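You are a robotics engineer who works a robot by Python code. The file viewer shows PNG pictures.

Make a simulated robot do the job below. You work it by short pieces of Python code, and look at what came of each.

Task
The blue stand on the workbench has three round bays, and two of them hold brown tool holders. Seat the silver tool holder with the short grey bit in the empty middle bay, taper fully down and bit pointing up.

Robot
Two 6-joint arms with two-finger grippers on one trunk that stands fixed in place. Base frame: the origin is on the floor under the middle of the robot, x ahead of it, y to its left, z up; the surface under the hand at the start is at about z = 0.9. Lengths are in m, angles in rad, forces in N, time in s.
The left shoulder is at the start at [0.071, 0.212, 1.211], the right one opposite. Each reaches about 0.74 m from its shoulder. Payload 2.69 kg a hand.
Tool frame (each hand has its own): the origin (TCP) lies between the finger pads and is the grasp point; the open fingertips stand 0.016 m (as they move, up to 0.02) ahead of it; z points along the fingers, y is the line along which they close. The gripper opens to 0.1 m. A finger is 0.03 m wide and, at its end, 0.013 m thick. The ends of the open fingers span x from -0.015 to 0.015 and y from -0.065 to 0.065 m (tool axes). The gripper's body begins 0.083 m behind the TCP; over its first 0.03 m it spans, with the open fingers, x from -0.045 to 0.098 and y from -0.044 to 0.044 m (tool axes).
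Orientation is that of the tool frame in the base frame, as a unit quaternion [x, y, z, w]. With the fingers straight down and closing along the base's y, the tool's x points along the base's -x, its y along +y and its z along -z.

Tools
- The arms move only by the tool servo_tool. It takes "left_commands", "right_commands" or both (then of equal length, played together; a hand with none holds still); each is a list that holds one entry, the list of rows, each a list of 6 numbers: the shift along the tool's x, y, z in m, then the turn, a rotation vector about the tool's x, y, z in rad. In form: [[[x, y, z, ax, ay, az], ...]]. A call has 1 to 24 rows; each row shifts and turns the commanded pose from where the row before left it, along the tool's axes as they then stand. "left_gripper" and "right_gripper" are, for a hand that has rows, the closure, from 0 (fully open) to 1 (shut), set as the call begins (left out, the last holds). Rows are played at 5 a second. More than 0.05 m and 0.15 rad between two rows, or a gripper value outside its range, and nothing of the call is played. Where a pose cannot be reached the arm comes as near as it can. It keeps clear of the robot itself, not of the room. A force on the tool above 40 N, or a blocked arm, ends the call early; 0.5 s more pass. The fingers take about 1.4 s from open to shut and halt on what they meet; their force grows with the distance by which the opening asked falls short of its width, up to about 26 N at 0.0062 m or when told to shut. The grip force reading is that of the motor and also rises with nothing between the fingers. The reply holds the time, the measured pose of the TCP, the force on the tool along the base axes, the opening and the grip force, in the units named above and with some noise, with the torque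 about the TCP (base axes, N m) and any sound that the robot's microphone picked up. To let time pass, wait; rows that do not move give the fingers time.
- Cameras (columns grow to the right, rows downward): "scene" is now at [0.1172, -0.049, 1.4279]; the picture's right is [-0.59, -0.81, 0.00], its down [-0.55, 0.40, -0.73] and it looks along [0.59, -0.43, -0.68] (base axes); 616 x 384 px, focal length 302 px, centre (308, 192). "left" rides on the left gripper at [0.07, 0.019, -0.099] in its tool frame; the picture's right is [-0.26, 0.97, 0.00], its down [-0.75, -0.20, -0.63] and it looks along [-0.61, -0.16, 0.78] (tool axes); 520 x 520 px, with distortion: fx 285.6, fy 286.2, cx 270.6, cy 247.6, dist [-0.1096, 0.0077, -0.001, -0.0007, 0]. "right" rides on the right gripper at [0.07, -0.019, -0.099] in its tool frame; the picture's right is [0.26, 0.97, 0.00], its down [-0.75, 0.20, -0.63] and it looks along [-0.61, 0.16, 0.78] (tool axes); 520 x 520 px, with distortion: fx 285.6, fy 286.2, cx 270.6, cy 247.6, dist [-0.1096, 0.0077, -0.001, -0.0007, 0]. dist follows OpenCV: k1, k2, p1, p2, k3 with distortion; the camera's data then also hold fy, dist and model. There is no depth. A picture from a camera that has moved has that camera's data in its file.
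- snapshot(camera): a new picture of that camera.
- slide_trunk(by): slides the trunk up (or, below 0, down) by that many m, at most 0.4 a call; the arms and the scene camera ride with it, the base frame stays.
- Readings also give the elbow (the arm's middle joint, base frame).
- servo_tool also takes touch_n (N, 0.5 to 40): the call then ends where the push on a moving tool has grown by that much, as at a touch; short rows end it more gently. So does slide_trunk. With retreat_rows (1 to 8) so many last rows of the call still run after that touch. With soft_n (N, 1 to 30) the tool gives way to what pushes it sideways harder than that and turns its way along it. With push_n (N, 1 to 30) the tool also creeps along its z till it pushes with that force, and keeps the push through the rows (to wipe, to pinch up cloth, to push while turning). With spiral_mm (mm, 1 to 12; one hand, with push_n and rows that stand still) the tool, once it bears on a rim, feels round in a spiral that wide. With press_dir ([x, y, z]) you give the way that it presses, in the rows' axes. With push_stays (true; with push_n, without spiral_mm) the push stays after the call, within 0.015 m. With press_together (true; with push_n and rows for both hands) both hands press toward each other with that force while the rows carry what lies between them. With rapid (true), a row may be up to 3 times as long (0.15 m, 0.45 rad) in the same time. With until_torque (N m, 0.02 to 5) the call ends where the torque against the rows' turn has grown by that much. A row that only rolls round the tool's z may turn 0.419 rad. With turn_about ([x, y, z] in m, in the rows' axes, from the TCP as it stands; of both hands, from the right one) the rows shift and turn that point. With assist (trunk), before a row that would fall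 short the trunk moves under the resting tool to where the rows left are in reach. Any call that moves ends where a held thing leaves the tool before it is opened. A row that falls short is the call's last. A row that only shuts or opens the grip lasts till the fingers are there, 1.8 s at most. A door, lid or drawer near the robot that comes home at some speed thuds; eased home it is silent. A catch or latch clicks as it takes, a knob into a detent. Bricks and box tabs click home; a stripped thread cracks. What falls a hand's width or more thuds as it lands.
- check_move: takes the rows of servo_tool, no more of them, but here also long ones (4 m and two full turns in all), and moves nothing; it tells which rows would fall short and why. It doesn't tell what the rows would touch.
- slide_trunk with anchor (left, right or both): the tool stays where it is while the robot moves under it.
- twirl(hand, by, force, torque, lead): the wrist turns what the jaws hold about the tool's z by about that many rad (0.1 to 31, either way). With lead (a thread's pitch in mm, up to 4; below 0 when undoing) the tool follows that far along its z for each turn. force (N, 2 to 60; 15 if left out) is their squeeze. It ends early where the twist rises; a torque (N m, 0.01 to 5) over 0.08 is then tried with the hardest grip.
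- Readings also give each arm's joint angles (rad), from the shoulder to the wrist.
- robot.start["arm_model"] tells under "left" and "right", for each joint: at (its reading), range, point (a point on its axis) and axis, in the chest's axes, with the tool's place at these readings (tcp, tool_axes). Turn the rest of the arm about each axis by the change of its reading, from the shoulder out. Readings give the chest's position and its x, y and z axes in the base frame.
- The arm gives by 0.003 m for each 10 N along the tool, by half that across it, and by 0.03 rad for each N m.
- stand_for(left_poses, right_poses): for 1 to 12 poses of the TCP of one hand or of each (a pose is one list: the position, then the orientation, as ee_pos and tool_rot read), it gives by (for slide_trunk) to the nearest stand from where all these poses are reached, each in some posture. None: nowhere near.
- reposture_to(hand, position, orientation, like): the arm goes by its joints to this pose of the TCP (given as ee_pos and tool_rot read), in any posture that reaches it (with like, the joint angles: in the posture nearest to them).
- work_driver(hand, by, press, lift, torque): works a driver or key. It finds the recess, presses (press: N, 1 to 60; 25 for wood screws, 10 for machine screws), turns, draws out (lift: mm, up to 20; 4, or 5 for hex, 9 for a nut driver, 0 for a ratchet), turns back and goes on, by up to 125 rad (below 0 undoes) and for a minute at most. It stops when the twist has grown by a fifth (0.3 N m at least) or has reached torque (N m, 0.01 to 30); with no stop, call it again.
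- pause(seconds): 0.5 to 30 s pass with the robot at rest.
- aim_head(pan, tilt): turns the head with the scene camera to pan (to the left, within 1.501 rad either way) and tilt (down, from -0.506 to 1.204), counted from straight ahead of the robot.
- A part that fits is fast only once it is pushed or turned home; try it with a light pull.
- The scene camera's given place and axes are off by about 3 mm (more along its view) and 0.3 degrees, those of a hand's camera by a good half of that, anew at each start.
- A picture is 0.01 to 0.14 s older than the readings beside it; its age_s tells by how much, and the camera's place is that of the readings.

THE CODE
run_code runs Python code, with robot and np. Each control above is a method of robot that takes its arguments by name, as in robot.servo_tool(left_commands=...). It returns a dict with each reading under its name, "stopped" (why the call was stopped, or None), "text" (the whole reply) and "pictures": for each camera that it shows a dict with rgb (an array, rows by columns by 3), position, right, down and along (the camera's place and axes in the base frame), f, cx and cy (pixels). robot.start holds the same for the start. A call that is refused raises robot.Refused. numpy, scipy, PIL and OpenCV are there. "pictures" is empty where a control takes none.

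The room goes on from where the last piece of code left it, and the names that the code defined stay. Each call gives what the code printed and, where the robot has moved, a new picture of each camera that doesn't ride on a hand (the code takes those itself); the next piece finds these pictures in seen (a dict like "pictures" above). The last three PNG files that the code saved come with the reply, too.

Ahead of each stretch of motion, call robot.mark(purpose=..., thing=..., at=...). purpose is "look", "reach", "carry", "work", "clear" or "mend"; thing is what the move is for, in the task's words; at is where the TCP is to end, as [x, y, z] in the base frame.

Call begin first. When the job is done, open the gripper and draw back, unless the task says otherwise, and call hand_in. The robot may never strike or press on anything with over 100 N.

Request:
begin()

```text
The code runs in /workdir/runs/start0.
clock: 0.0
left_ee_pos: [0.2711, 0.2873, 1.1241]
left_tool_rot: [0.0, 1.0, 0.0, 0.001]
left_force: [1.1, -0.6, 0.2]
left_ft_torque: [0.0, -0.01, -0.01]
left_finger_gap: 0.1002
left_gripper_force: 0.1
left_joint angles: [0.045, 2.278, 0.0, 2.22, -0.949, 1.206, -2.613]
left_elbow: [0.0939, 0.4277, 1.3989]
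right_ee_pos: [0.2295, -0.3037, 1.2011]
right_tool_rot: [-0.001, 1.0, -0.001, -0.001]
right_force: [-0.4, -0.4, -0.3]
right_ft_torque: [0.04, -0.04, 0.01]
right_finger_gap: 0.1001
right_gripper_force: 0.1
right_joint angles: [0.742, 1.744, 0.0, 2.159, -0.948, 2.011, -2.246]
right_elbow: [0.1282, -0.4862, 1.2936]
trunk travel left (down, up): [-0.769, 0.171]
chest position: [0.0005, 0.0007, 1.2115]
chest axes: [[1.0, 0.0, -0.0001], [0.0, 1.0, 0.0], [0.0001, 0.0, 1.0]]
head pan, tilt: [-0.63, 0.745]
at 0 s; pictures: scene
```

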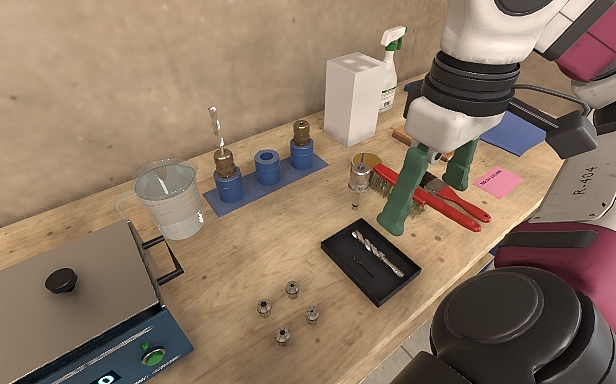

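```python
from PIL import Image
import cv2
print(robot.start.keys())
print(robot.start['arm_model'])
P0=robot.start['pictures']['scene']
def save(p,name,box=None,s=1):
    im=Image.fromarray(p['rgb'] if isinstance(p,dict) else p)
    if box: im=im.crop(box)
    im=im.resize((int(im.width*s),int(im.height*s)),Image.BICUBIC); im.save(name)
save(P0,'a.png',None,2.5)
save(P0,'b.png',(190,90,430,250),6)
r=robot.snapshot(camera='right'); PR0=r['pictures']['right']; save(PR0,'c.png',None,2)
print({k:v for k,v in PR0.items() if k!='rgb'})
print({k:v for k,v in P0.items() if k!='rgb'})
```

```text
dict_keys(['stopped', 'text', 'clock', 'left_ee_pos', 'left_tool_rot', 'left_force', 'left_ft_torque', 'left_finger_gap', 'left_gripper_force', 'left_joint angles', 'left_elbow', 'right_ee_pos', 'right_tool_rot', 'right_force', 'right_ft_torque', 'right_finger_gap', 'right_gripper_force', 'right_joint angles', 'right_elbow', 'trunk travel left (down, up)', 'chest position', 'chest axes', 'head pan, tilt', 'pictures', 'arm_model'])
{'left': {'at': [0.04555, 2.27713, 0.0, 2.21988, -0.95033, 1.20532, -2.61363], 'range': [[-1.15192, 2.96706], [-0.40143, 2.56563], [0.0, 0.0], [0.03491, 2.51327], [-2.86234, 2.86234], [-2.00713, 2.00713], [-3.00197, 3.00197]], 'point': [[0.0699, 0.148, 0.0001], [0.0708, 0.2123, 0.0001], [0.0692, 0.2779, 0.056], [0.0931, 0.4308, 0.1878], [0.1701, 0.4118, 0.1759], [0.2705, 0.2873, 0.1187], [0.2705, 0.2873, 0.0637]], 'axis': [[0.0, -0.9553, -0.2955], [0.999, -0.0134, 0.0435], [0.0, 0.0, 0.0], [0.0418, 0.6487, -0.7599], [-0.8067, 0.4706, 0.3573], [0.5039, 0.8638, 0.0], [0.0, 0.0001, 1.0]], 'slides': [False, False, False, False, False, False, False], 'tcp': [0.2705, 0.2873, -0.0863], 'tool_axes': [[-1.0, 0.0001, 0.0], [0.0001, 1.0, -0.0001], [0.0, -0.0001, -1.0]]},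 'right': {'at': [0.74194, 1.74428, 0.0, 2.15932, -0.94841, 2.00992, -2.24554], 'range': [[-1.15192, 2.96706], [-0.40143, 2.56563], [0.0, 0.0], [0.03491, 2.51327], [-2.86234, 2.86234], [-2.00713, 2.00713], [-3.00197, 3.00197]], 'point': [[0.0699, -0.148, 0.0001], [0.0827, -0.2108, 0.0048], [0.0901, -0.2949, 0.0225], [0.1276, -0.4858, 0.0814], [0.1834, -0.4518, 0.1278], [0.2295, -0.303, 0.1956], [0.2294, -0.3031, 0.1406]], 'axis': [[0.0, -0.9553, 0.2955], [-0.7371, -0.1997, -0.6456], [0.0, 0.0, 0.0], [-0.6704, 0.0955, 0.7358], [0.5657, 0.7075, 0.4235], [-0.7809, 0.6246, -0.0004], [-0.0008, -0.0016, -1.0]], 'slides': [False, False, False, False, False, False, False], 'tcp': [0.2293, -0.3033, -0.0094], 'tool_axes': [[-1.0, -0.0001, 0.0008], [-0.0001, 1.0, -0.0016], [-0.0008, -0.0016, -1.0]]}}
{'position': array([ 0.1601, -0.3233,  1.3014]), 'right': array([-2.583e-01,  9.660e-01, -9.000e-04]), 'down': array([0.7505, 0.2011, 0.6295]), 'along': array([ 0.6083,  0.1619, -0.777 ]), 'f': 285.6, 'cx': 270.6, 'cy': 247.6, 'fy': 286.2, 'dist': array([-0.1096,  0.0077, -0.001 , -0.0007,  0.    ]), 'model': 'radial', 'age_s': 0.034}
{'position': array([ 0.1172, -0.049 ,  1.4279]), 'right': array([-0.5893, -0.8079,  0.    ]), 'down': array([-0.5485,  0.4   , -0.7343]), 'along': array([ 0.5932, -0.4327, -0.6788]), 'f': 301.5, 'cx': 308.0, 'cy': 192.0, 'age_s': 0.028}
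at 0 s; pictures: a.png, b.png, c.png
```

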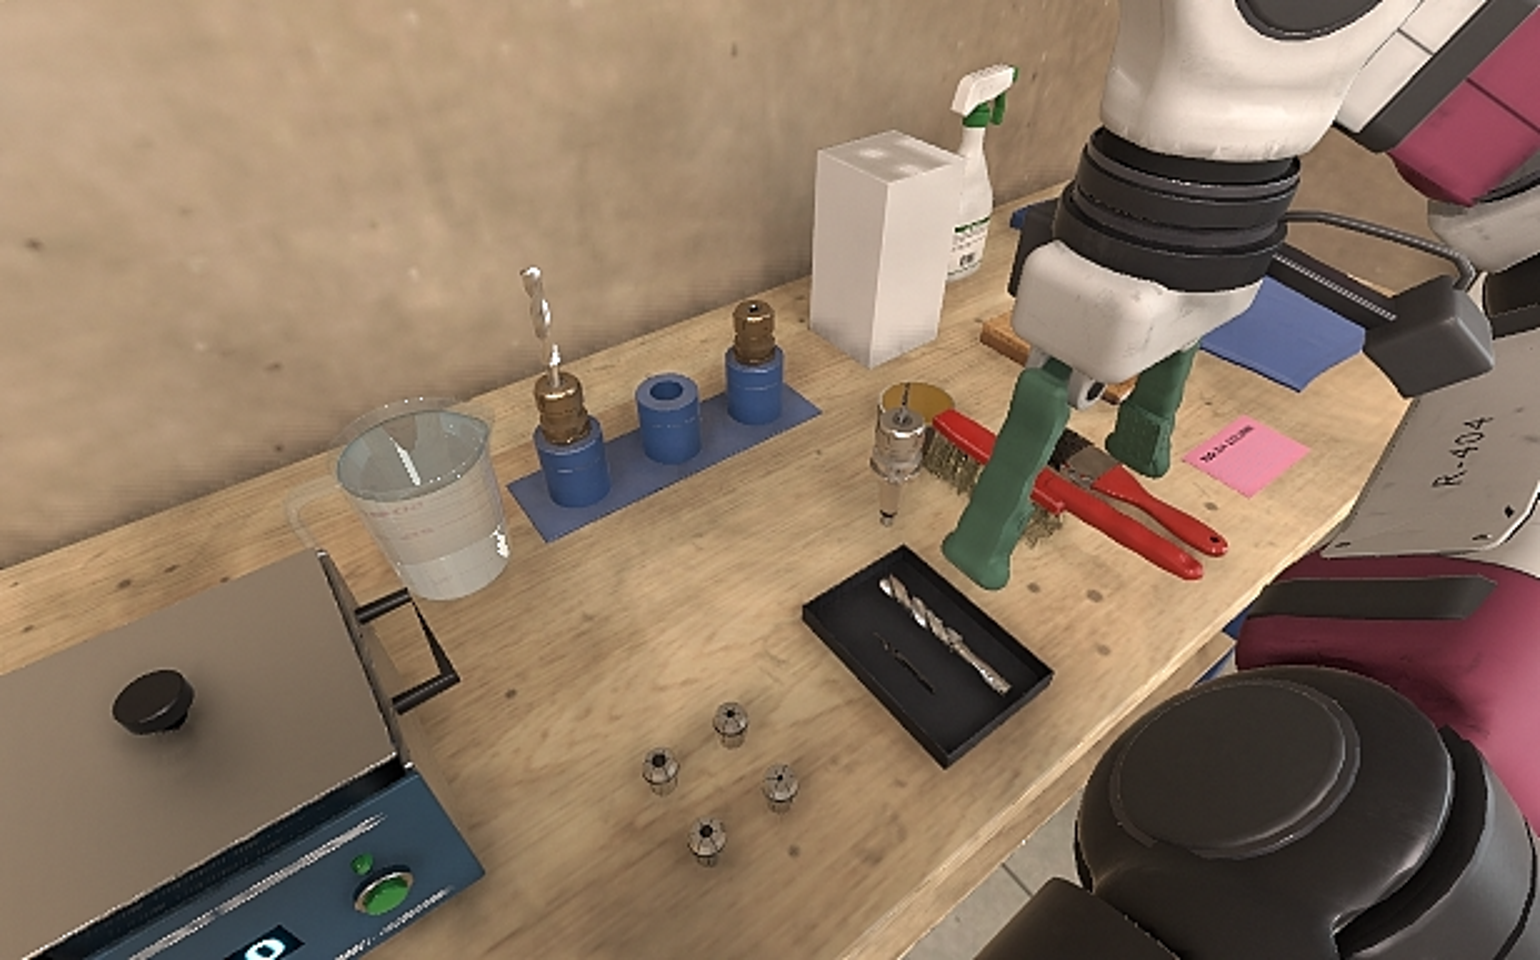

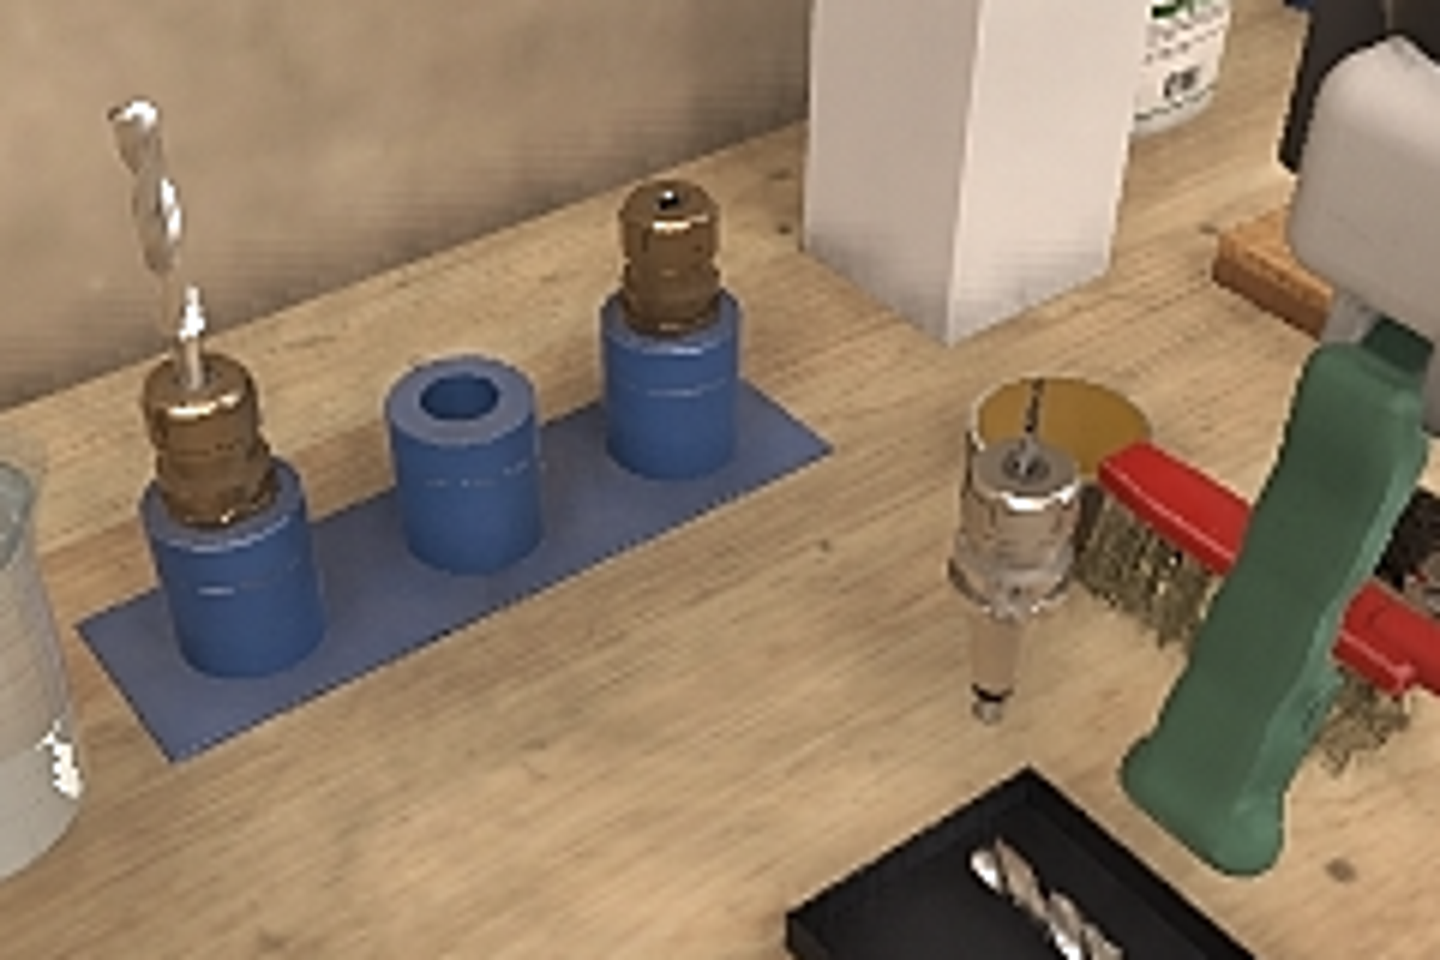

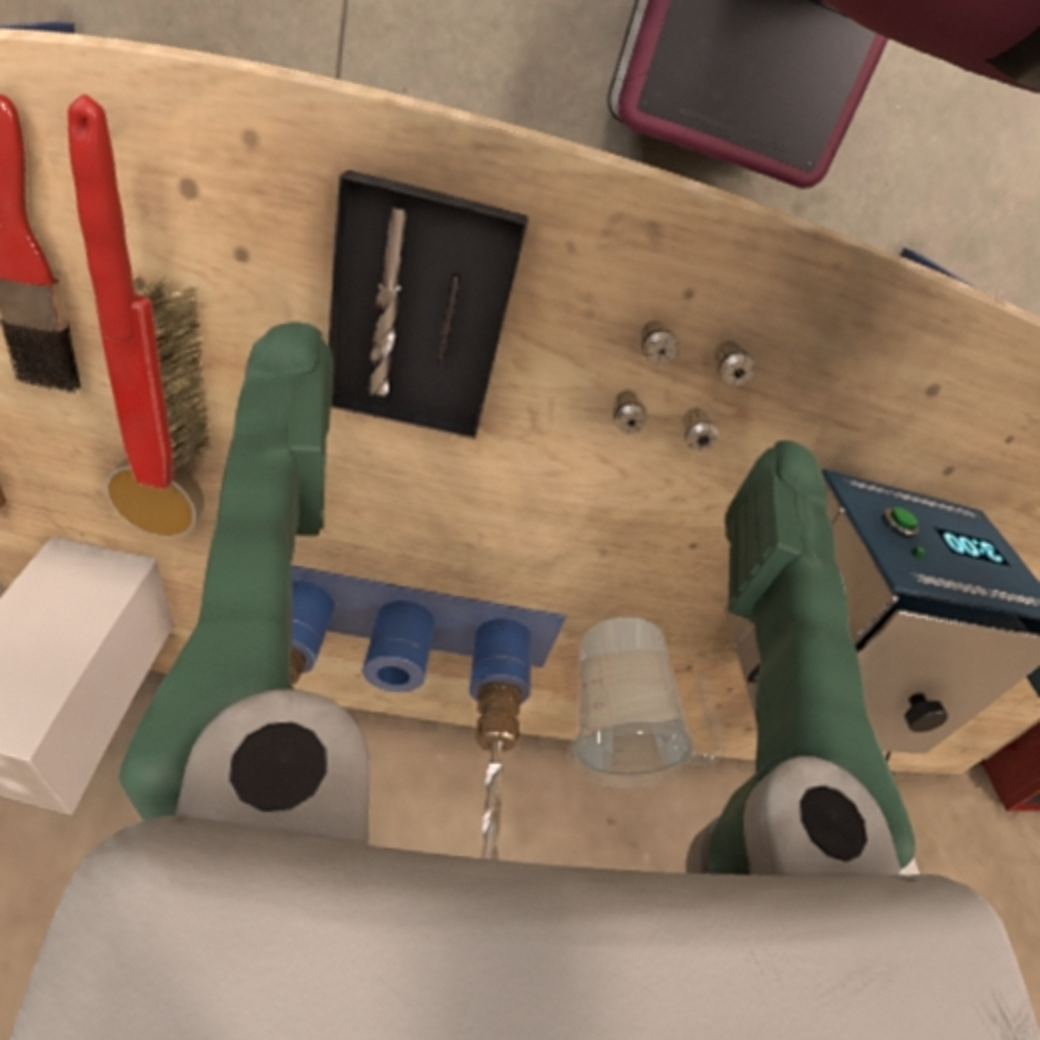

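```python
from scipy.spatial.transform import Rotation as Rot
np.set_printoptions(precision=4,suppress=True)
def ray(p,u,v):
    if 'dist' in p:
        K=np.array([[p['f'],0,p['cx']],[0,p['fy'],p['cy']],[0,0,1.]])
        x,y=cv2.undistortPointsIter(np.array([[[u,v]]],float),K,np.array(p['dist']),None,None,(3,100,1e-9))[0,0]
    else:
        x=(u-p['cx'])/p['f']; y=(v-p['cy'])/p['f']
    d=p['along']+x*p['right']+y*p['down']
    return np.array(p['position']),d/np.linalg.norm(d)
def atz(p,u,v,z):
    o,d=ray(p,u,v); return o+d*(z-o[2])/d[2]
def proj(p,X):
    X=np.atleast_2d(X)-p['position']
    x=X@p['right']/(X@p['along']); y=X@p['down']/(X@p['along'])
    if 'dist' in p:
        k1,k2,p1,p2,k3=p['dist']; r2=x*x+y*y; k=1+k1*r2+k2*r2**2+k3*r2**3
        x,y=x*k+2*p1*x*y+p2*(r2+2*x*x),y*k+p1*(r2+2*y*y)+2*p2*x*y
    return np.c_[p['cx']+p['f']*x,p['cy']+p.get('fy',p['f'])*y]
def tri(*obs):
    A=np.zeros((3,3));b=np.zeros(3);rs=[]
    for p,u,v in obs:
        o,d=ray(p,u,v);M=np.eye(3)-np.outer(d,d);A+=M;b+=M@o;rs.append((o,M))
    X=np.linalg.solve(A,b)
    return X,[round(float(np.linalg.norm(M@(X-o))),4) for o,M in rs]
print('bay',tri((P0,190+460/6,90+396/6),(PR0,394/2,676/2)))
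print('plate corner near left',tri((P0,190+174/6,90+762/6),(PR0,566/2,615/2)))
print('plate corner far left',tri((P0,190+77/6,90+627/6),(PR0,543/2,667/2)))
print('tray corner',tri((P0,803/2.5,607/2.5),(PR0,475/2,437/2)))
print('left brown top',tri((P0,190+197/6,90+382/6),(PR0,497/2,741/2)))
for z in (0.89,0.9,0.91): print('stud base',atz(P0,190+987/6,90+715/6,z))
save(P0,'a.png',(335,145,385,220),14)
r=robot.snapshot(camera='left'); PL0=r['pictures']['left']; save(PL0,'c.png',None,2)
save(PR0,'b.png',(60,180,300,400),5)
```

```text
bay (array([ 0.697 , -0.3389,  0.965 ]), [0.0005, 0.0005])
plate corner near left (array([ 0.6418, -0.1661,  0.8902]), [0.0, 0.0])
plate corner far left (array([ 0.7415, -0.1652,  0.8916]), [0.0016, 0.0016])
tray corner (array([ 0.4256, -0.3096,  0.9053]), [0.0008, 0.0008])
left brown top (array([ 0.6928, -0.2263,  1.0225]), [0.0008, 0.0008])
stud base [ 0.4688 -0.448   0.89  ]
stud base [ 0.4623 -0.4406  0.9   ]
stud base [ 0.4558 -0.4332  0.91  ]
at 0 s; pictures: a.png, c.png, b.png
```

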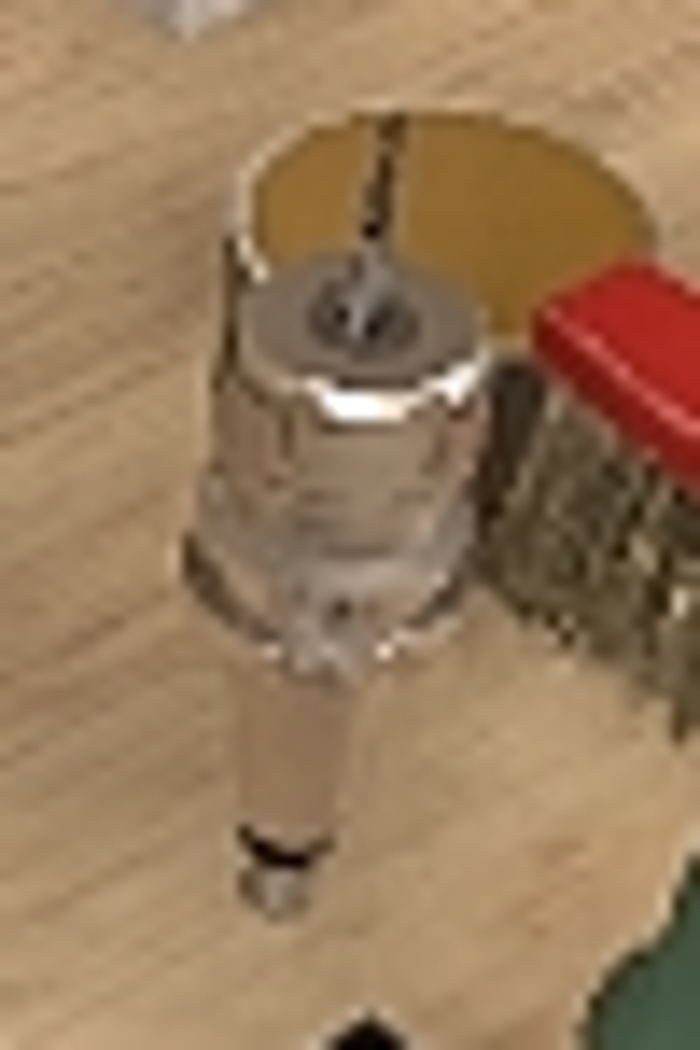

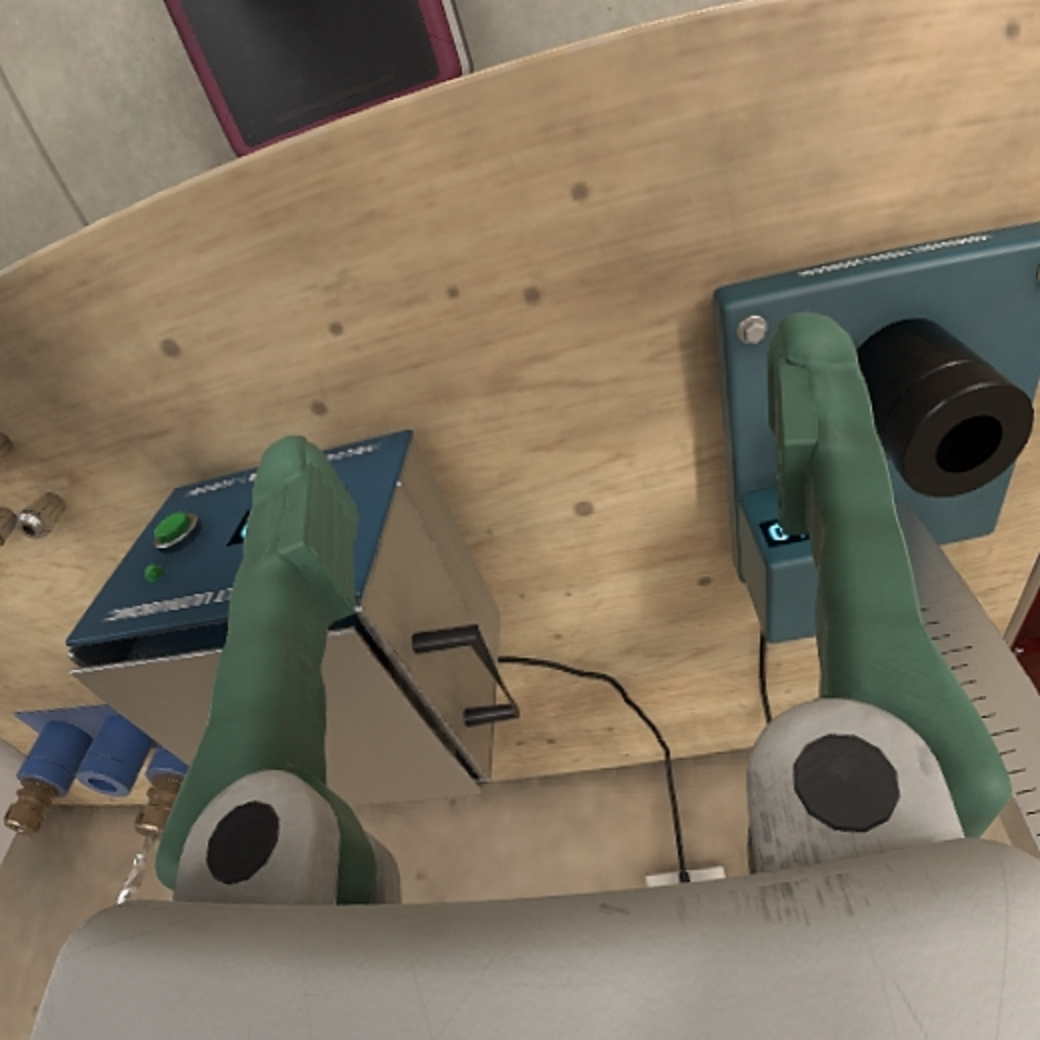

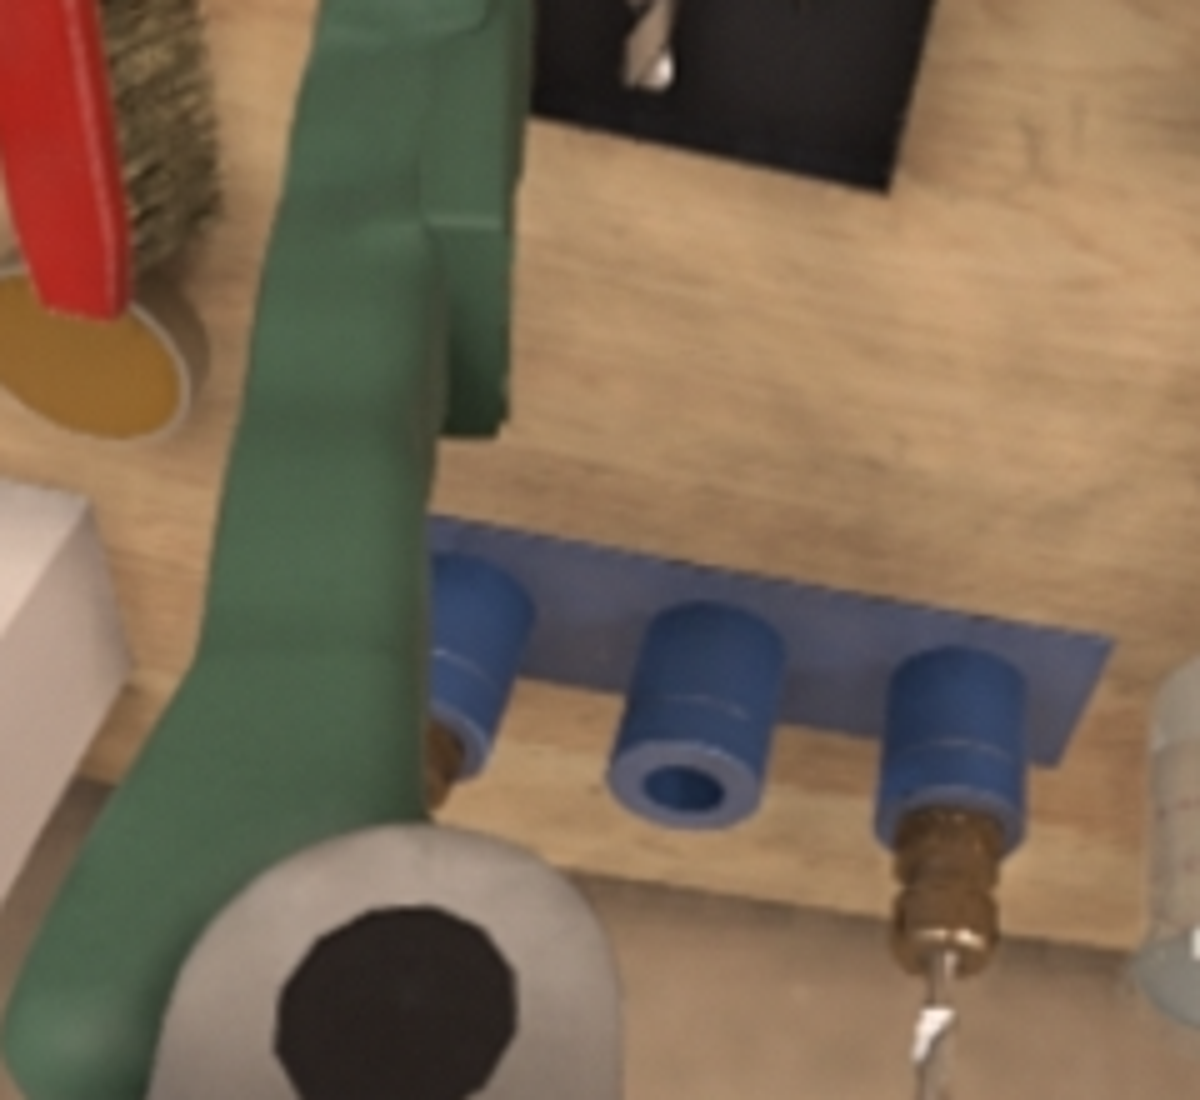

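```python
def on_axis(p,u,v,xy):
    o,d=ray(p,u,v); t=((np.array(xy)-o[:2])@d[:2])/(d[:2]@d[:2]); X=o+t*d
    return X,(X-o)@p['along']
b=atz(P0,335+273/14,145+897/14,0.889); print(b)
for n,(u,v),w in [('nut top',(362,318),265),('bit tip',(395,115),30),('flange',(325,570),295),('taper end',(285,835),95)]:
    X,dep=on_axis(P0,335+u/14,145+v/14,b[:2]); print(n,X,w/14*dep/P0['f'])
R0=Rot.from_quat([0,1,0,0])
def ori(tilt,yaw): return Rot.from_euler('z',yaw,degrees=True)*Rot.from_euler('y',-tilt,degrees=True)*R0
print(ori(50,0).as_matrix())
def rows_for(p0,r0,poses):
    rows=[]
    for p,r in poses:
        rows.append([float(x) for x in np.r_[r0.inv().apply(np.array(p)-p0),(r0.inv()*r).as_rotvec()]]); p0=np.array(p,float);r0=r
    return rows
S=robot.start
p0=np.array(S['right_ee_pos']);r0=Rot.from_quat(S['right_tool_rot'])
for tilt in (40,45,50,55):
  for yaw in (0,-15):
    R=ori(tilt,yaw); z=R.apply([0,0,1]); g=np.array([0.469,-0.448,1.005])
    poses=[(g-0.1*z,R),(g,R),(g+[0,0,0.1],R),([0.697,-0.339,1.11],R),([0.697,-0.339,1.005],R)]
    print(tilt,yaw,robot.check_move(right_commands=[rows_for(p0,r0,poses)])['text'])
```

```text
[ 0.4697 -0.449   0.889 ]
nut top [ 0.4695 -0.4491  1.0191] 0.04141242904205045
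bit tip [ 0.4693 -0.4494  1.0578] 0.004501245485772111
flange [ 0.4694 -0.4493  0.9665] 0.04859377647666767
taper end [ 0.4694 -0.4493  0.9047] 0.016593756551356687
[[-0.6428  0.      0.766 ]
 [ 0.      1.      0.    ]
 [-0.766   0.     -0.6428]]
40 0 right hand would fall short: row 1, 2, 3, 4, 5 (row 1: joint 5 at its end (1 is at the shoulder); short by 0.253 m and 0.681 rad; another posture of the arm reaches the last pose; with assist the robot looks for a place from which the rows are in reach)
40 -15 right hand would fall short: row 1, 2, 3 (row 1: joint 5 at its end (1 is at the shoulder); short by 0.244 m and 0.733 rad; another posture of the arm reaches the last pose; with assist the robot looks for a place from which the rows are in reach)
45 0 right hand would fall short: row 1, 2, 3, 4, 5 (row 1: joint 5 at its end (1 is at the shoulder); short by 0.252 m and 0.785 rad; another posture of the arm reaches the last pose; with assist the robot looks for a place from which the rows are in reach)
45 -15 right hand would fall short: row 1, 2, 3, 4 (row 1: joint 5 at its end (1 is at the shoulder); short by 0.243 m and 0.82 rad; another posture of the arm reaches the last pose; with assist the robot looks for a place from which the rows are in reach)
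50 0 right hand would fall short: row 1, 2, 3, 4, 5 (row 1: joint 5 at its end (1 is at the shoulder); short by 0.252 m and 0.873 rad; another posture of the arm reaches the last pose; with assist the robot looks for a place from which the rows are in reach)
50 -15 right hand would fall short: row 1, 2, 3, 4 (row 1: joint 5 at its end (1 is at the shoulder); short by 0.243 m and 0.908 rad; another posture of the arm reaches the last pose; with assist the robot looks for a place from which the rows are in reach)
55 0 right hand would fall short: row 1, 2, 3, 4, 5 (row 1: joint 5 at its end (1 is at the shoulder); short by 0.253 m and 0.96 rad; another posture of the arm reaches the last pose; with assist the robot looks for a place from which the rows are in reach)
55 -15 right hand would fall short: row 1, 2, 3, 4 (row 1: joint 5 at its end (1 is at the shoulder); short by 0.242 m and 0.995 rad; another posture of the arm reaches the last pose; with assist the robot looks for a place from which the rows are in reach)
at 0 s; pictures: scene
```

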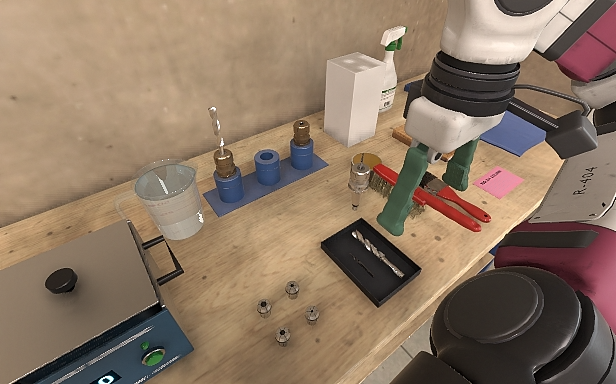

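```python
from scipy.optimize import least_squares
AM=S['arm_model']['right']; q_at=np.array(AM['at']); rng=np.array(AM['range']); CH=np.array(S['chest position'])
def fk(q,chest=None,full=False):
    chest=CH if chest is None else chest
    R=np.eye(3);t=np.zeros(3);pts=[]
    for i in range(7):
        a=np.array(AM['axis'][i]);pt=np.array(AM['point'][i])
        pts.append(R@pt+t+chest)
        if np.linalg.norm(a)<.5: continue
        Ri=Rot.from_rotvec(a/np.linalg.norm(a)*(q[i]-q_at[i])).as_matrix()
        t=t+R@(pt-Ri@pt);R=R@Ri
    P=R@np.array(AM['tcp'])+t+chest; RR=Rot.from_matrix(R@np.array(AM['tool_axes']).T)
    return (P,RR,np.array(pts)) if full else (P,RR)
idx=[0,1,3,4,5,6]
def ik(p,R,q0,chest=None):
    def f(x):
        q=np.zeros(7);q[idx]=x;P,RR=fk(q,chest)
        return np.r_[P-p,0.2*(RR*R.inv()).as_rotvec(),1e-4*(x-np.array(q0)[idx])]
    s=least_squares(f,np.array(q0)[idx],method='lm');q=np.zeros(7);q[idx]=s.x
    return q,np.linalg.norm(s.fun[:6])
def interp(pa,ra,pb,rb,n):
    return [(np.array(pa)+(np.array(pb)-pa)*s, ra*Rot.from_rotvec((ra.inv()*rb).as_rotvec()*s)) for s in np.linspace(0,1,n+1)[1:]]
for tilt,yaw in [(45,0),(45,-15),(45,15),(55,0),(40,-10)]:
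    R=ori(tilt,yaw); z=R.apply([0,0,1]); g=np.array([0.469,-0.448,1.005])
    poses=[(g-0.1*z,R),(g,R),(g+[0,0,0.1],R),(np.array([0.697,-0.339,1.11]),R),(np.array([0.697,-0.339,1.005]),R)]
    q=q_at.copy();pa,ra=p0,r0;print(tilt,yaw)
    for k,(pb,rb) in enumerate(poses):
        for j,(p,r) in enumerate(interp(pa,ra,pb,rb,10)):
            q,e=ik(p,r,q)
            if k==0 and j in(0,2,5): print('     ',q,round(e,4))
        print('  ',q,round(e,4),'elbow',fk(q,full=True)[2][3]);pa,ra=pb,rb
```

```text
45 0
      [ 0.6888  1.7461  0.      2.1413 -1.0593  1.9745 -2.3213] 0.0114
      [ 0.5165  1.8177  0.      2.0958 -1.2358  1.7831 -2.4826] 0.0304
      [ 0.2228  1.891   0.      2.     -1.4308  1.3942 -2.6306] 0.0508
   [-0.2823  1.935   0.      1.8077 -1.5722  0.574  -2.762 ] 0.0503 elbow [ 0.0967 -0.4826  1.3067]
   [-0.9906  2.5154  0.      1.58   -1.6545 -0.3081 -2.2235] 0.0 elbow [ 0.2141 -0.4075  1.3562]
   [-0.5615  2.5082  0.      1.8156 -3.1253 -0.0587 -0.708 ] 0.0208 elbow [ 0.1747 -0.3931  1.4071]
   [-1.3233  3.269   0.      0.4624 -2.6322 -0.6503 -0.3559] 0.0 elbow [ 0.3335 -0.2419  1.2807]
   [-1.6184  3.3317  0.      0.2626 -2.555  -0.5488 -0.3757] 0.0 elbow [ 0.3357 -0.248   1.2007]
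45 -15
      [ 0.695   1.7437  0.      2.1513 -1.0606  1.9754 -2.2862] 0.0091
      [ 0.5367  1.8153  0.      2.1371 -1.2491  1.788  -2.3692] 0.0233
      [ 0.2565  1.911   0.      2.1234 -1.5113  1.406  -2.3476] 0.0359
   [-0.2682  2.1477  0.      2.1147 -2.1234  0.6797 -1.7678] 0.0234 elbow [ 0.1128 -0.4555  1.3594]
   [ 0.0488  1.3742  0.      1.8103 -2.1782  0.9896 -2.518 ] 0.0 elbow [ 0.1055 -0.4932  1.1568]
   [ 0.1337  1.6791  0.      1.7979 -1.8705  1.0035 -2.5045] 0.0 elbow [ 0.1076 -0.4963  1.2468]
   [ 1.0931  0.658   0.      0.9838 -2.7628  1.3656 -2.9543] 0.0 elbow [ 0.3392 -0.3342  1.1563]
   [ 0.9168  0.5794  0.      0.9426 -2.7994  1.1386 -2.9429] 0.0 elbow [ 0.3217 -0.3284  1.1023]
45 15
      [ 0.6804  1.7492  0.      2.129  -1.0587  1.9725 -2.3597] 0.0133
      [ 0.489   1.8209  0.      2.043  -1.2196  1.7762 -2.6098] 0.0359
      [ 0.1656  1.8693  0.      1.8239 -1.3032  1.3877 -2.9898] 0.059
   [-0.4305  1.79    0.      1.4991 -0.6392  0.6664 -4.068 ] 0.0437 elbow [ 0.0778 -0.4946  1.2668]
   [-0.0377  1.3542  0.      1.4974 -1.4425  0.7939 -3.6344] 0.0 elbow [ 0.0919 -0.4928  1.1489]
   [-0.0978  1.7067  0.      1.5369 -1.0944  0.7522 -3.6247] 0.0 elbow [ 0.0914 -0.4973  1.2483]
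   [ 1.125   0.7539  0.      0.6654 -2.2539  1.2364 -3.6748] 0.0 elbow [ 0.3327 -0.3544  1.1765]
   [ 0.9614  0.6696  0.      0.5935 -2.1974  1.0163 -3.7975] 0.0 elbow [ 0.3217 -0.3471  1.125 ]
55 0
      [ 0.6973  1.7434  0.      2.1567 -1.0639  1.9704 -2.3064] 0.0138
      [ 0.5297  1.8172  0.      2.1501 -1.2602  1.7625 -2.4292] 0.038
      [ 0.1973  1.9259  0.      2.1467 -1.5542  1.302  -2.4399] 0.0656
   [-0.5844  2.2461  0.      2.2894 -3.1413  0.6767 -0.9482] 0.0516 elbow [ 0.1411 -0.4448  1.3632]
   [-0.1714  1.4324  0.      1.7093 -1.8842  0.4742 -2.9504] 0.0 elbow [ 0.0735 -0.4972  1.1694]
   [-0.3009  1.9068  0.      1.7133 -1.434   0.2989 -2.9501] 0.0129 elbow [ 0.0942 -0.4854  1.299 ]
   [-1.2189  3.2394  0.      0.7321 -2.2653 -0.3766 -0.7623] 0.0 elbow [ 0.3266 -0.242   1.3086]
   [-1.5111  3.2894  0.      0.5364 -1.9929 -0.3195 -0.9765] 0.0 elbow [ 0.3369 -0.251   1.2315]
40 -10
      [ 0.6882  1.7459  0.      2.14   -1.0581  1.9767 -2.3056] 0.0088
      [ 0.5218  1.8166  0.      2.0967 -1.2334  1.7947 -2.432 ] 0.0224
      [ 0.2517  1.8924  0.      2.0236 -1.4404  1.4351 -2.5103] 0.0345
   [-0.1658  1.9736  0.      1.9097 -1.7118  0.7732 -2.4125] 0.0275 elbow [ 0.0993 -0.4776  1.3198]
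   [ 0.0844  1.3662  0.      1.716  -2.0161  1.0259 -2.7403] 0.0 elbow [ 0.1112 -0.4924  1.1559]
   [ 0.1952  1.6212  0.      1.7019 -1.7522  1.0979 -2.7347] 0.0 elbow [ 0.1149 -0.4968  1.2328]
   [ 1.1637  0.6742  0.      0.8286 -2.6827  1.376  -3.0976] 0.0 elbow [ 0.3447 -0.3324  1.1765]
   [ 0.983   0.6008  0.      0.8008 -2.6942  1.1566 -3.1002] 0.0 elbow [ 0.3302 -0.3287  1.1212]
at 0 s; pictures: none, as the robot has not moved
```

```python
def margin(q): return np.minimum(q-rng[:,0],rng[:,1]-q)[idx]
def smin(q):
    P,R=fk(q);J=[]
    for i in idx:
        d=q.copy();d[i]+=1e-5;P2,R2=fk(d);J.append(np.r_[P2-P,0.2*(R2*R.inv()).as_rotvec()]/1e-5)
    return np.linalg.svd(np.array(J))[1][-1]
qa=np.array([0.2,1.3,0,1.7,-2.1,1.1,-2.6]);qb=np.array([1.0,0.6,0,0.9,-2.7,1.2,-2.9])
for tilt in (35,40,45):
    for yaw in (-5,-15,-25):
        R=ori(tilt,yaw);z=R.apply([0,0,1])
        for n,p in [('pre',g-0.04*z+[0,0,0.03]),('g',g),('up',g+[0.03,0.01,0.1])]:
            q,e=ik(p,R,qa);print(tilt,yaw,n,q,round(e,4),round(margin(q).min(),2),round(smin(q),3))
    for yaw in (-10,-14,-18,-22):
        R=ori(tilt,yaw)
        for n,p in [('over',np.array([0.697,-0.339,1.105])),('seat',np.array([0.697,-0.339,1.005]))]:
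            q,e=ik(p,R,qb);print(tilt,yaw,n,q,round(e,4),round(margin(q).min(),2),round(smin(q),3))
```

```text
35 -5 pre [ 0.0273  1.663   0.      1.7055 -1.6324  0.9915 -2.8662] 0.0 0.14 0.031
35 -5 g [ 0.1427  1.3383  0.      1.6248 -1.9091  1.119  -2.9402] 0.0 0.06 0.066
35 -5 up [ 0.4884  1.3524  0.      1.5377 -1.8876  1.4297 -2.9545] 0.0 0.05 0.062
35 -15 pre [ 0.1484  1.5834  0.      1.7832 -1.8391  1.1782 -2.5791] 0.0 0.42 0.04
35 -15 g [ 0.1871  1.3088  0.      1.6944 -2.0668  1.2262 -2.6829] 0.0 0.32 0.067
35 -15 up [ 0.5324  1.3162  0.      1.5999 -2.0261  1.5258 -2.7379] 0.0 0.26 0.065
35 -25 pre [ 0.2747  1.4709  0.      1.8411 -2.0146  1.4089 -2.3675] 0.0 0.6 0.049
35 -25 g [ 0.2462  1.2548  0.      1.746  -2.212   1.373  -2.474 ] 0.0 0.53 0.069
35 -25 up [ 0.5885  1.2592  0.      1.644  -2.1681  1.654  -2.5566] 0.0 0.35 0.068
35 -10 over [ 1.2488  0.6624  0.      0.6593 -2.702   1.3875 -3.1488] 0.0 -0.15 0.047
35 -10 seat [ 1.0741  0.5975  0.      0.6432 -2.6962  1.1869 -3.1489] 0.0 -0.15 0.047
35 -14 over [ 1.2532  0.6487  0.      0.6745 -2.7553  1.4026 -3.0674] 0.0 -0.07 0.047
35 -14 seat [ 1.0786  0.5843  0.      0.6597 -2.7551  1.2035 -3.0573] 0.0 -0.06 0.047
35 -18 over [ 1.2614  0.634   0.      0.6808 -2.8092  1.4168 -2.9896] 0.0 0.01 0.047
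35 -18 seat [ 1.0872  0.5702  0.      0.6668 -2.8135  1.2196 -2.9698] 0.0 0.03 0.047
35 -22 over [ 1.2734  0.6186  0.      0.6778 -2.8634  1.4295 -2.9148] 0.0 -0.0 0.046
35 -22 seat [ 1.0998  0.5554  0.      0.6642 -2.871   1.2345 -2.8858] 0.0 -0.01 0.046
40 -5 pre [-0.2789  1.9161  0.      1.7531 -1.4877  0.5686 -2.8134] 0.0008 0.19 0.0
40 -5 g [ 0.0591  1.3783  0.      1.673  -1.9163  0.965  -2.8915] 0.0 0.11 0.061
40 -5 up [ 0.39    1.4147  0.      1.6016 -1.8537  1.2666 -2.9065] 0.0 0.1 0.057
40 -15 pre [ 0.0082  1.7009  0.      1.8543 -1.8621  0.9628 -2.4576] 0.0 0.54 0.031
40 -15 g [ 0.1152  1.3448  0.      1.7546 -2.1086  1.103  -2.6076] 0.0 0.39 0.065
40 -15 up [ 0.4502  1.37    0.      1.6725 -2.021   1.3934 -2.6727] 0.0 0.33 0.06
40 -25 pre [ 0.1877  1.5354  0.      1.9249 -2.0648  1.2868 -2.2598] 0.0 0.59 0.044
40 -25 g [ 0.187   1.2788  0.      1.815  -2.2719  1.2872 -2.3979] 0.0 0.59 0.067
40 -25 up [ 0.5227  1.2982  0.      1.7234 -2.1837  1.559  -2.4899] 0.0 0.45 0.065
40 -10 over [ 1.1528  0.6713  0.      0.8323 -2.6824  1.368  -3.0961] 0.0 -0.09 0.062
40 -10 seat [ 0.983   0.6008  0.      0.8008 -2.6942  1.1566 -3.1002] 0.0 -0.1 0.06
40 -14 over [ 1.1587  0.6552  0.      0.849  -2.7448  1.3883 -3.0159] 0.0 -0.01 0.063
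40 -14 seat [ 0.9888  0.5853  0.      0.8192 -2.7629  1.1786 -3.0078] 0.0 -0.01 0.062
40 -18 over [ 1.1678  0.6379  0.      0.8579 -2.8074  1.4086 -2.9398] 0.0 0.05 0.063
40 -18 seat [ 0.9981  0.5687  0.      0.8291 -2.8305  1.2012 -2.9202] 0.0 0.03 0.062
40 -22 over [ 1.1801  0.6197  0.      0.8586 -2.8697  1.4283 -2.8674] 0.0 -0.01 0.062
40 -22 seat [ 1.011   0.5513  0.      0.8303 -2.8966  1.2234 -2.8369] 0.0 -0.03 0.062
45 -5 pre [-0.3331  1.9503  0.      1.7961 -1.6336  0.4421 -2.6432] 0.0083 0.36 0.0
45 -5 g [-0.0185  1.4112  0.      1.7148 -1.9487  0.8154 -2.8314] 0.0 0.17 0.054
45 -5 up [ 0.288   1.4787  0.      1.6591 -1.8367  1.0934 -2.8529] 0.0 0.15 0.053
45 -15 pre [-0.1363  1.8363  0.      1.922  -1.9553  0.7486 -2.2594] 0.0 0.59 0.021
45 -15 g [ 0.0488  1.3742  0.      1.8103 -2.1782  0.9896 -2.518 ] 0.0 0.48 0.062
45 -15 up [ 0.3674  1.424   0.      1.7398 -2.0365  1.258  -2.5983] 0.0 0.4 0.057
45 -25 pre [ 0.1085  1.5901  0.      2.0054 -2.1512  1.1864 -2.1346] 0.0 0.51 0.041
45 -25 g [ 0.1318  1.2952  0.      1.8794 -2.353   1.2123 -2.3162] 0.0 0.51 0.066
45 -25 up [ 0.458   1.3349  0.      1.798  -2.2175  1.466  -2.4178] 0.0 0.54 0.062
45 -10 over [ 1.0732  0.6783  0.      0.9641 -2.6745  1.3244 -3.0513] 0.0 -0.05 0.073
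45 -10 seat [ 0.9078  0.6018  0.      0.9179 -2.7009  1.1034 -3.0599] 0.0 -0.06 0.068
45 -14 over [ 1.0804  0.6598  0.      0.9828 -2.746   1.3504 -2.9716] 0.0 0.03 0.075
45 -14 seat [ 0.9146  0.5841  0.      0.9387 -2.78    1.1314 -2.9655] 0.0 0.04 0.071
45 -18 over [ 1.0906  0.6398  0.      0.9938 -2.817   1.377  -2.897 ] 0.0 0.05 0.075
45 -18 seat [ 0.9248  0.565   0.      0.9512 -2.857   1.1605 -2.8773] 0.0 0.01 0.073
45 -22 over [ 1.1037  0.6187  0.      0.9969 -2.8874  1.4032 -2.8267] 0.0 -0.03 0.075
45 -22 seat [ 0.9383  0.5448  0.      0.955  -2.9317  1.1896 -2.7944] 0.0 -0.07 0.074
at 0 s; pictures: none, as the robot has not moved
```

```python
TILT=43
Rg=ori(TILT,-27); zg=Rg.apply([0,0,1]); g=np.array([0.4695,-0.449,1.008])
pre=g-0.045*zg+[0,0,0.03]
qp,e=ik(pre,Rg,qa);print(pre,qp,e,smin(qp),smin(q_at))
def ease(n): 
    t=np.linspace(0,1,n+1)[1:]; return t*t*(3-2*t)
mid=np.array([0,-0.10,0,-0.08,0,0,0])
poses=[]
for s in ease(13):
    q=q_at+(qp-q_at)*s+mid*4*s*(1-s); P,R=fk(q);poses.append((P,R));print(P,round(smin(q),3),round(margin(q).min(),3))
rows=rows_for(p0,r0,poses);A=np.array(rows)
print(np.linalg.norm(A[:,:3],axis=1).max(),np.linalg.norm(A[:,3:],axis=1).max())
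print(robot.check_move(right_commands=[rows])['text'])
Rb=ori(TILT,-15.5)
print(robot.check_move(right_commands=[rows_for(p0,r0,poses+[(g,Rg),(g+[0.02,0.01,0.1],Rg),([0.697,-0.339,1.11],Rb),([0.697,-0.339,1.005],Rb)])])['text'])
```

```text
[ 0.4422 -0.4351  1.0709] [ 0.171   1.568   0.      1.9911 -2.1184  1.2814 -2.148 ] 6.620397521461845e-08 0.041155999474666694 0.002828104191245229
[ 0.2357 -0.3021  1.1997] 0.002 0.009
[ 0.2519 -0.3014  1.193 ] 0.002 0.044
[ 0.2758 -0.3019  1.1823] 0.007 0.096
[ 0.3046 -0.3055  1.168 ] 0.014 0.162
[ 0.3349 -0.3137  1.1507] 0.02 0.238
[ 0.3638 -0.3274  1.1318] 0.026 0.32
[ 0.3886 -0.346   1.1131] 0.031 0.403
[ 0.4082 -0.3675  1.0969] 0.035 0.485
[ 0.4223 -0.3891  1.0846] 0.037 0.54
[ 0.4319 -0.4082  1.0768] 0.039 0.537
[ 0.4378 -0.4228  1.0728] 0.04 0.531
[ 0.4411 -0.4319  1.0713] 0.041 0.525
[ 0.4422 -0.4351  1.0709] 0.041 0.522
0.037129520166386015 0.11189775633449696
every row is in reach
right hand would fall short: row 14, 15, 16, 17 (row 14: joint 2 at its end (1 is at the shoulder); short by 0.071 m and 0.0 rad; another posture of the arm reaches the last pose; with assist the robot looks for a place from which the rows are in reach)
at 0 s; pictures: scene
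```

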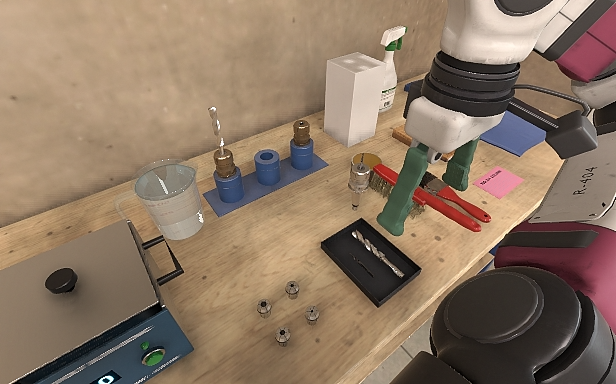

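```python
Rg=ori(TILT,-30); zg=Rg.apply([0,0,1])
pre=g-0.05*zg+[0,0,0.055]
qp,e=ik(pre,Rg,qa);print(pre,qp,e,smin(qp))
fing=np.array([[x,y,z] for x in(-.015,.015) for y in(-.065,-.05,.05,.065) for z in(.018,-.02,-.05,-.08)]+[[x,y,-.083] for x in(-.045,.098) for y in(-.044,0,.044)])
axis=np.array([[.4695,-.449,z] for z in np.linspace(.89,1.06,35)])
for s in np.linspace(0,1,11):
    P,R=fk(q_at+(qp-q_at)*s);F=R.apply(fing)+P
    print(P,'clear',np.linalg.norm(F[:,None]-axis[None],axis=2).min().round(3),'low',F[:,2].min().round(3))
def camat(P,R):
    c=dict(PR0);Rr=R*r0.inv()
    c['position']=P+Rr.apply(PR0['position']-p0)
    for k in('right','down','along'):c[k]=Rr.apply(PR0[k])
    return c
print(proj(camat(pre,Rg),np.array([[.4695,-.449,.889],[.4695,-.449,1.019],[.4695,-.449,1.058],[.697,-.339,.965]])))
```

```text
[ 0.44   -0.432   1.0996] [ 0.2701  1.5895  0.      2.0005 -2.0777  1.3978 -2.1117] 6.204511903146533e-08 0.03776598475430504
[ 0.2298 -0.3026  1.2021] clear 0.269 low 1.184
[ 0.2562 -0.3059  1.1898] clear 0.244 low 1.17
[ 0.2823 -0.3118  1.1778] clear 0.218 low 1.157
[ 0.3076 -0.3202  1.1662] clear 0.192 low 1.144
[ 0.3318 -0.3311  1.155 ] clear 0.166 low 1.132
[ 0.3547 -0.3441  1.1443] clear 0.141 low 1.121
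[ 0.3758 -0.3591  1.1342] clear 0.117 low 1.11
[ 0.3951 -0.3758  1.1246] clear 0.095 low 1.1
[ 0.4123 -0.3937  1.1156] clear 0.076 low 1.091
[ 0.4272 -0.4126  1.1073] clear 0.065 low 1.083
[ 0.44   -0.432   1.0996] clear 0.062 low 1.076
[[312.154  -29.9865]
 [284.9965 112.6983]
 [273.9706 171.6052]
 [422.7093 187.7006]]
at 0 s; pictures: none, as the robot has not moved
```

```python
robot.mark(purpose='reach',thing='silver tool holder',at=[float(x) for x in g])
r=robot.reposture_to(hand='right',position=[float(x) for x in pre],orientation=[float(x) for x in Rg.as_quat()],like=[float(x) for x in qp])
print(r['text'])
r=robot.snapshot(camera='right'); PR1=r['pictures']['right']; save(PR1,'a.png',None,2); print(r['text'])
```

```text
clock: 1.9
left_ee_pos: [0.2711, 0.2873, 1.124]
left_tool_rot: [0.0, 1.0, 0.0, 0.001]
left_force: [0.5, -0.4, -0.6]
left_ft_torque: [0.01, 0.03, 0.0]
left_finger_gap: 0.1002
left_gripper_force: 0.1
left_joint angles: [0.045, 2.278, 0.0, 2.218, -0.949, 1.206, -2.615]
left_elbow: [0.0944, 0.4307, 1.3953]
right_ee_pos: [0.4395, -0.4328, 1.0997]
right_tool_rot: [0.241, 0.898, -0.095, 0.355]
right_force: [-0.2, 0.6, 0.1]
right_ft_torque: [0.04, 0.02, -0.01]
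right_finger_gap: 0.1001
right_gripper_force: 0.1
right_joint angles: [0.274, 1.59, 0.0, 2.002, -2.077, 1.4, -2.112]
right_elbow: [0.1236, -0.4973, 1.2241]
trunk travel left (down, up): [-0.769, 0.171]
chest position: [0.0004, 0.0007, 1.2111]
chest axes: [[1.0, -0.0001, 0.0], [0.0001, 1.0, 0.0], [0.0, 0.0, 1.0]]
head pan, tilt: [-0.63, 0.745]
taken
at 2 s; pictures: scene, a.png
```

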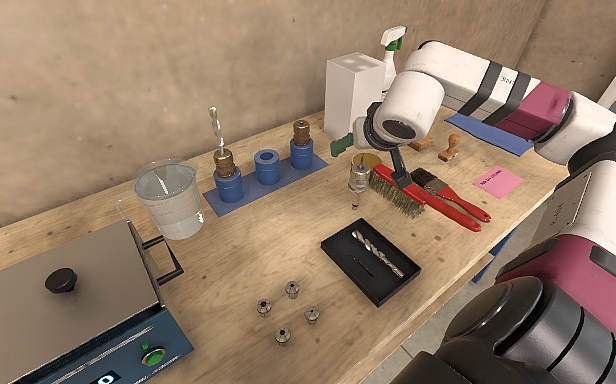

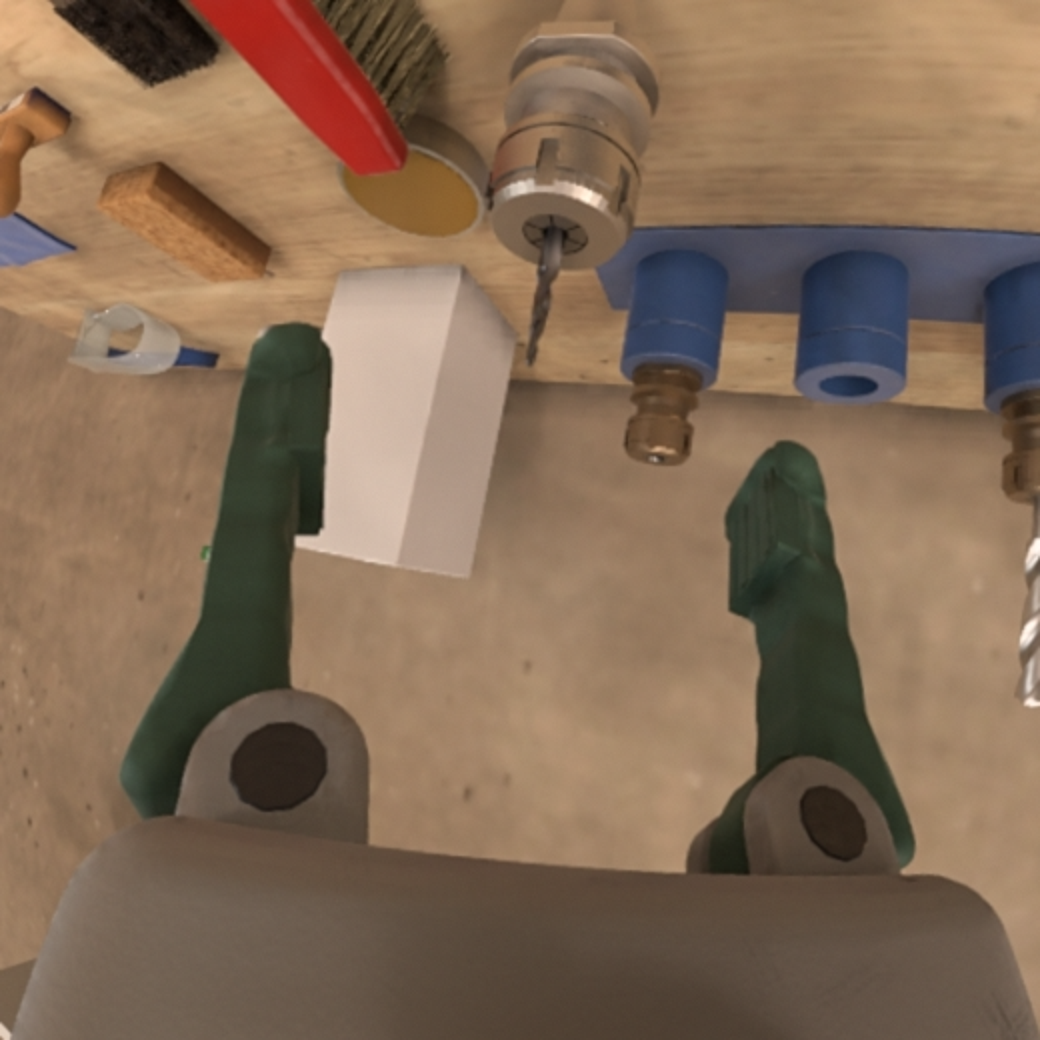

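```python
P1=seen['scene']
print('nut top',tri((P0,335+362/14,145+318/14),(PR1,557/2,233/2)))
print('bit tip',tri((P0,335+395/14,145+115/14),(PR1,530/2,366/2)))
print('bay',tri((P0,190+460/6,90+396/6),(PR0,394/2,676/2),(PR1,848/2,385/2)), tri((PR0,394/2,676/2),(PR1,848/2,385/2)))
def circ(c,rad,n=60,ax=(0,0,1)):
    ax=np.array(ax,float);ax/=np.linalg.norm(ax);u=np.cross([0,1,0],ax);u/=np.linalg.norm(u);v=np.cross(ax,u)
    t=np.linspace(0,2*np.pi,n);return np.array(c)+rad*(np.outer(np.cos(t),u)+np.outer(np.sin(t),v))
def overlay(p,name,box,s,curves):
    im=np.array(Image.fromarray(p['rgb']).crop(box).resize(((box[2]-box[0])*s,(box[3]-box[1])*s),Image.BICUBIC))
    for c in curves:
        for u,v in (proj(p,c)-box[:2])*s: cv2.circle(im,(int(u),int(v)),1,(0,255,0),-1)
    Image.fromarray(im).save(name)
X,_=tri((P0,335+362/14,145+318/14),(PR1,557/2,233/2))
overlay(PR1,'a.png',(210,0,370,200),6,[circ(X,.019),circ(X-[0,0,.003],.021),circ(X-[0,0,.022],.021),circ(X-[0,0,.055],.023)])
save(PR1,'b.png',(300,100,520,260),6)
```

```text
nut top (array([ 0.4717, -0.4518,  1.019 ]), [0.002, 0.002])
bit tip (array([ 0.4655, -0.4475,  1.0646]), [0.0037, 0.0037])
bay (array([ 0.6914, -0.3375,  0.9707]), [0.0022, 0.0019, 0.0028]) (array([ 0.6768, -0.3391,  0.979 ]), [0.0009, 0.0009])
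at 2 s; pictures: a.png, b.png
```

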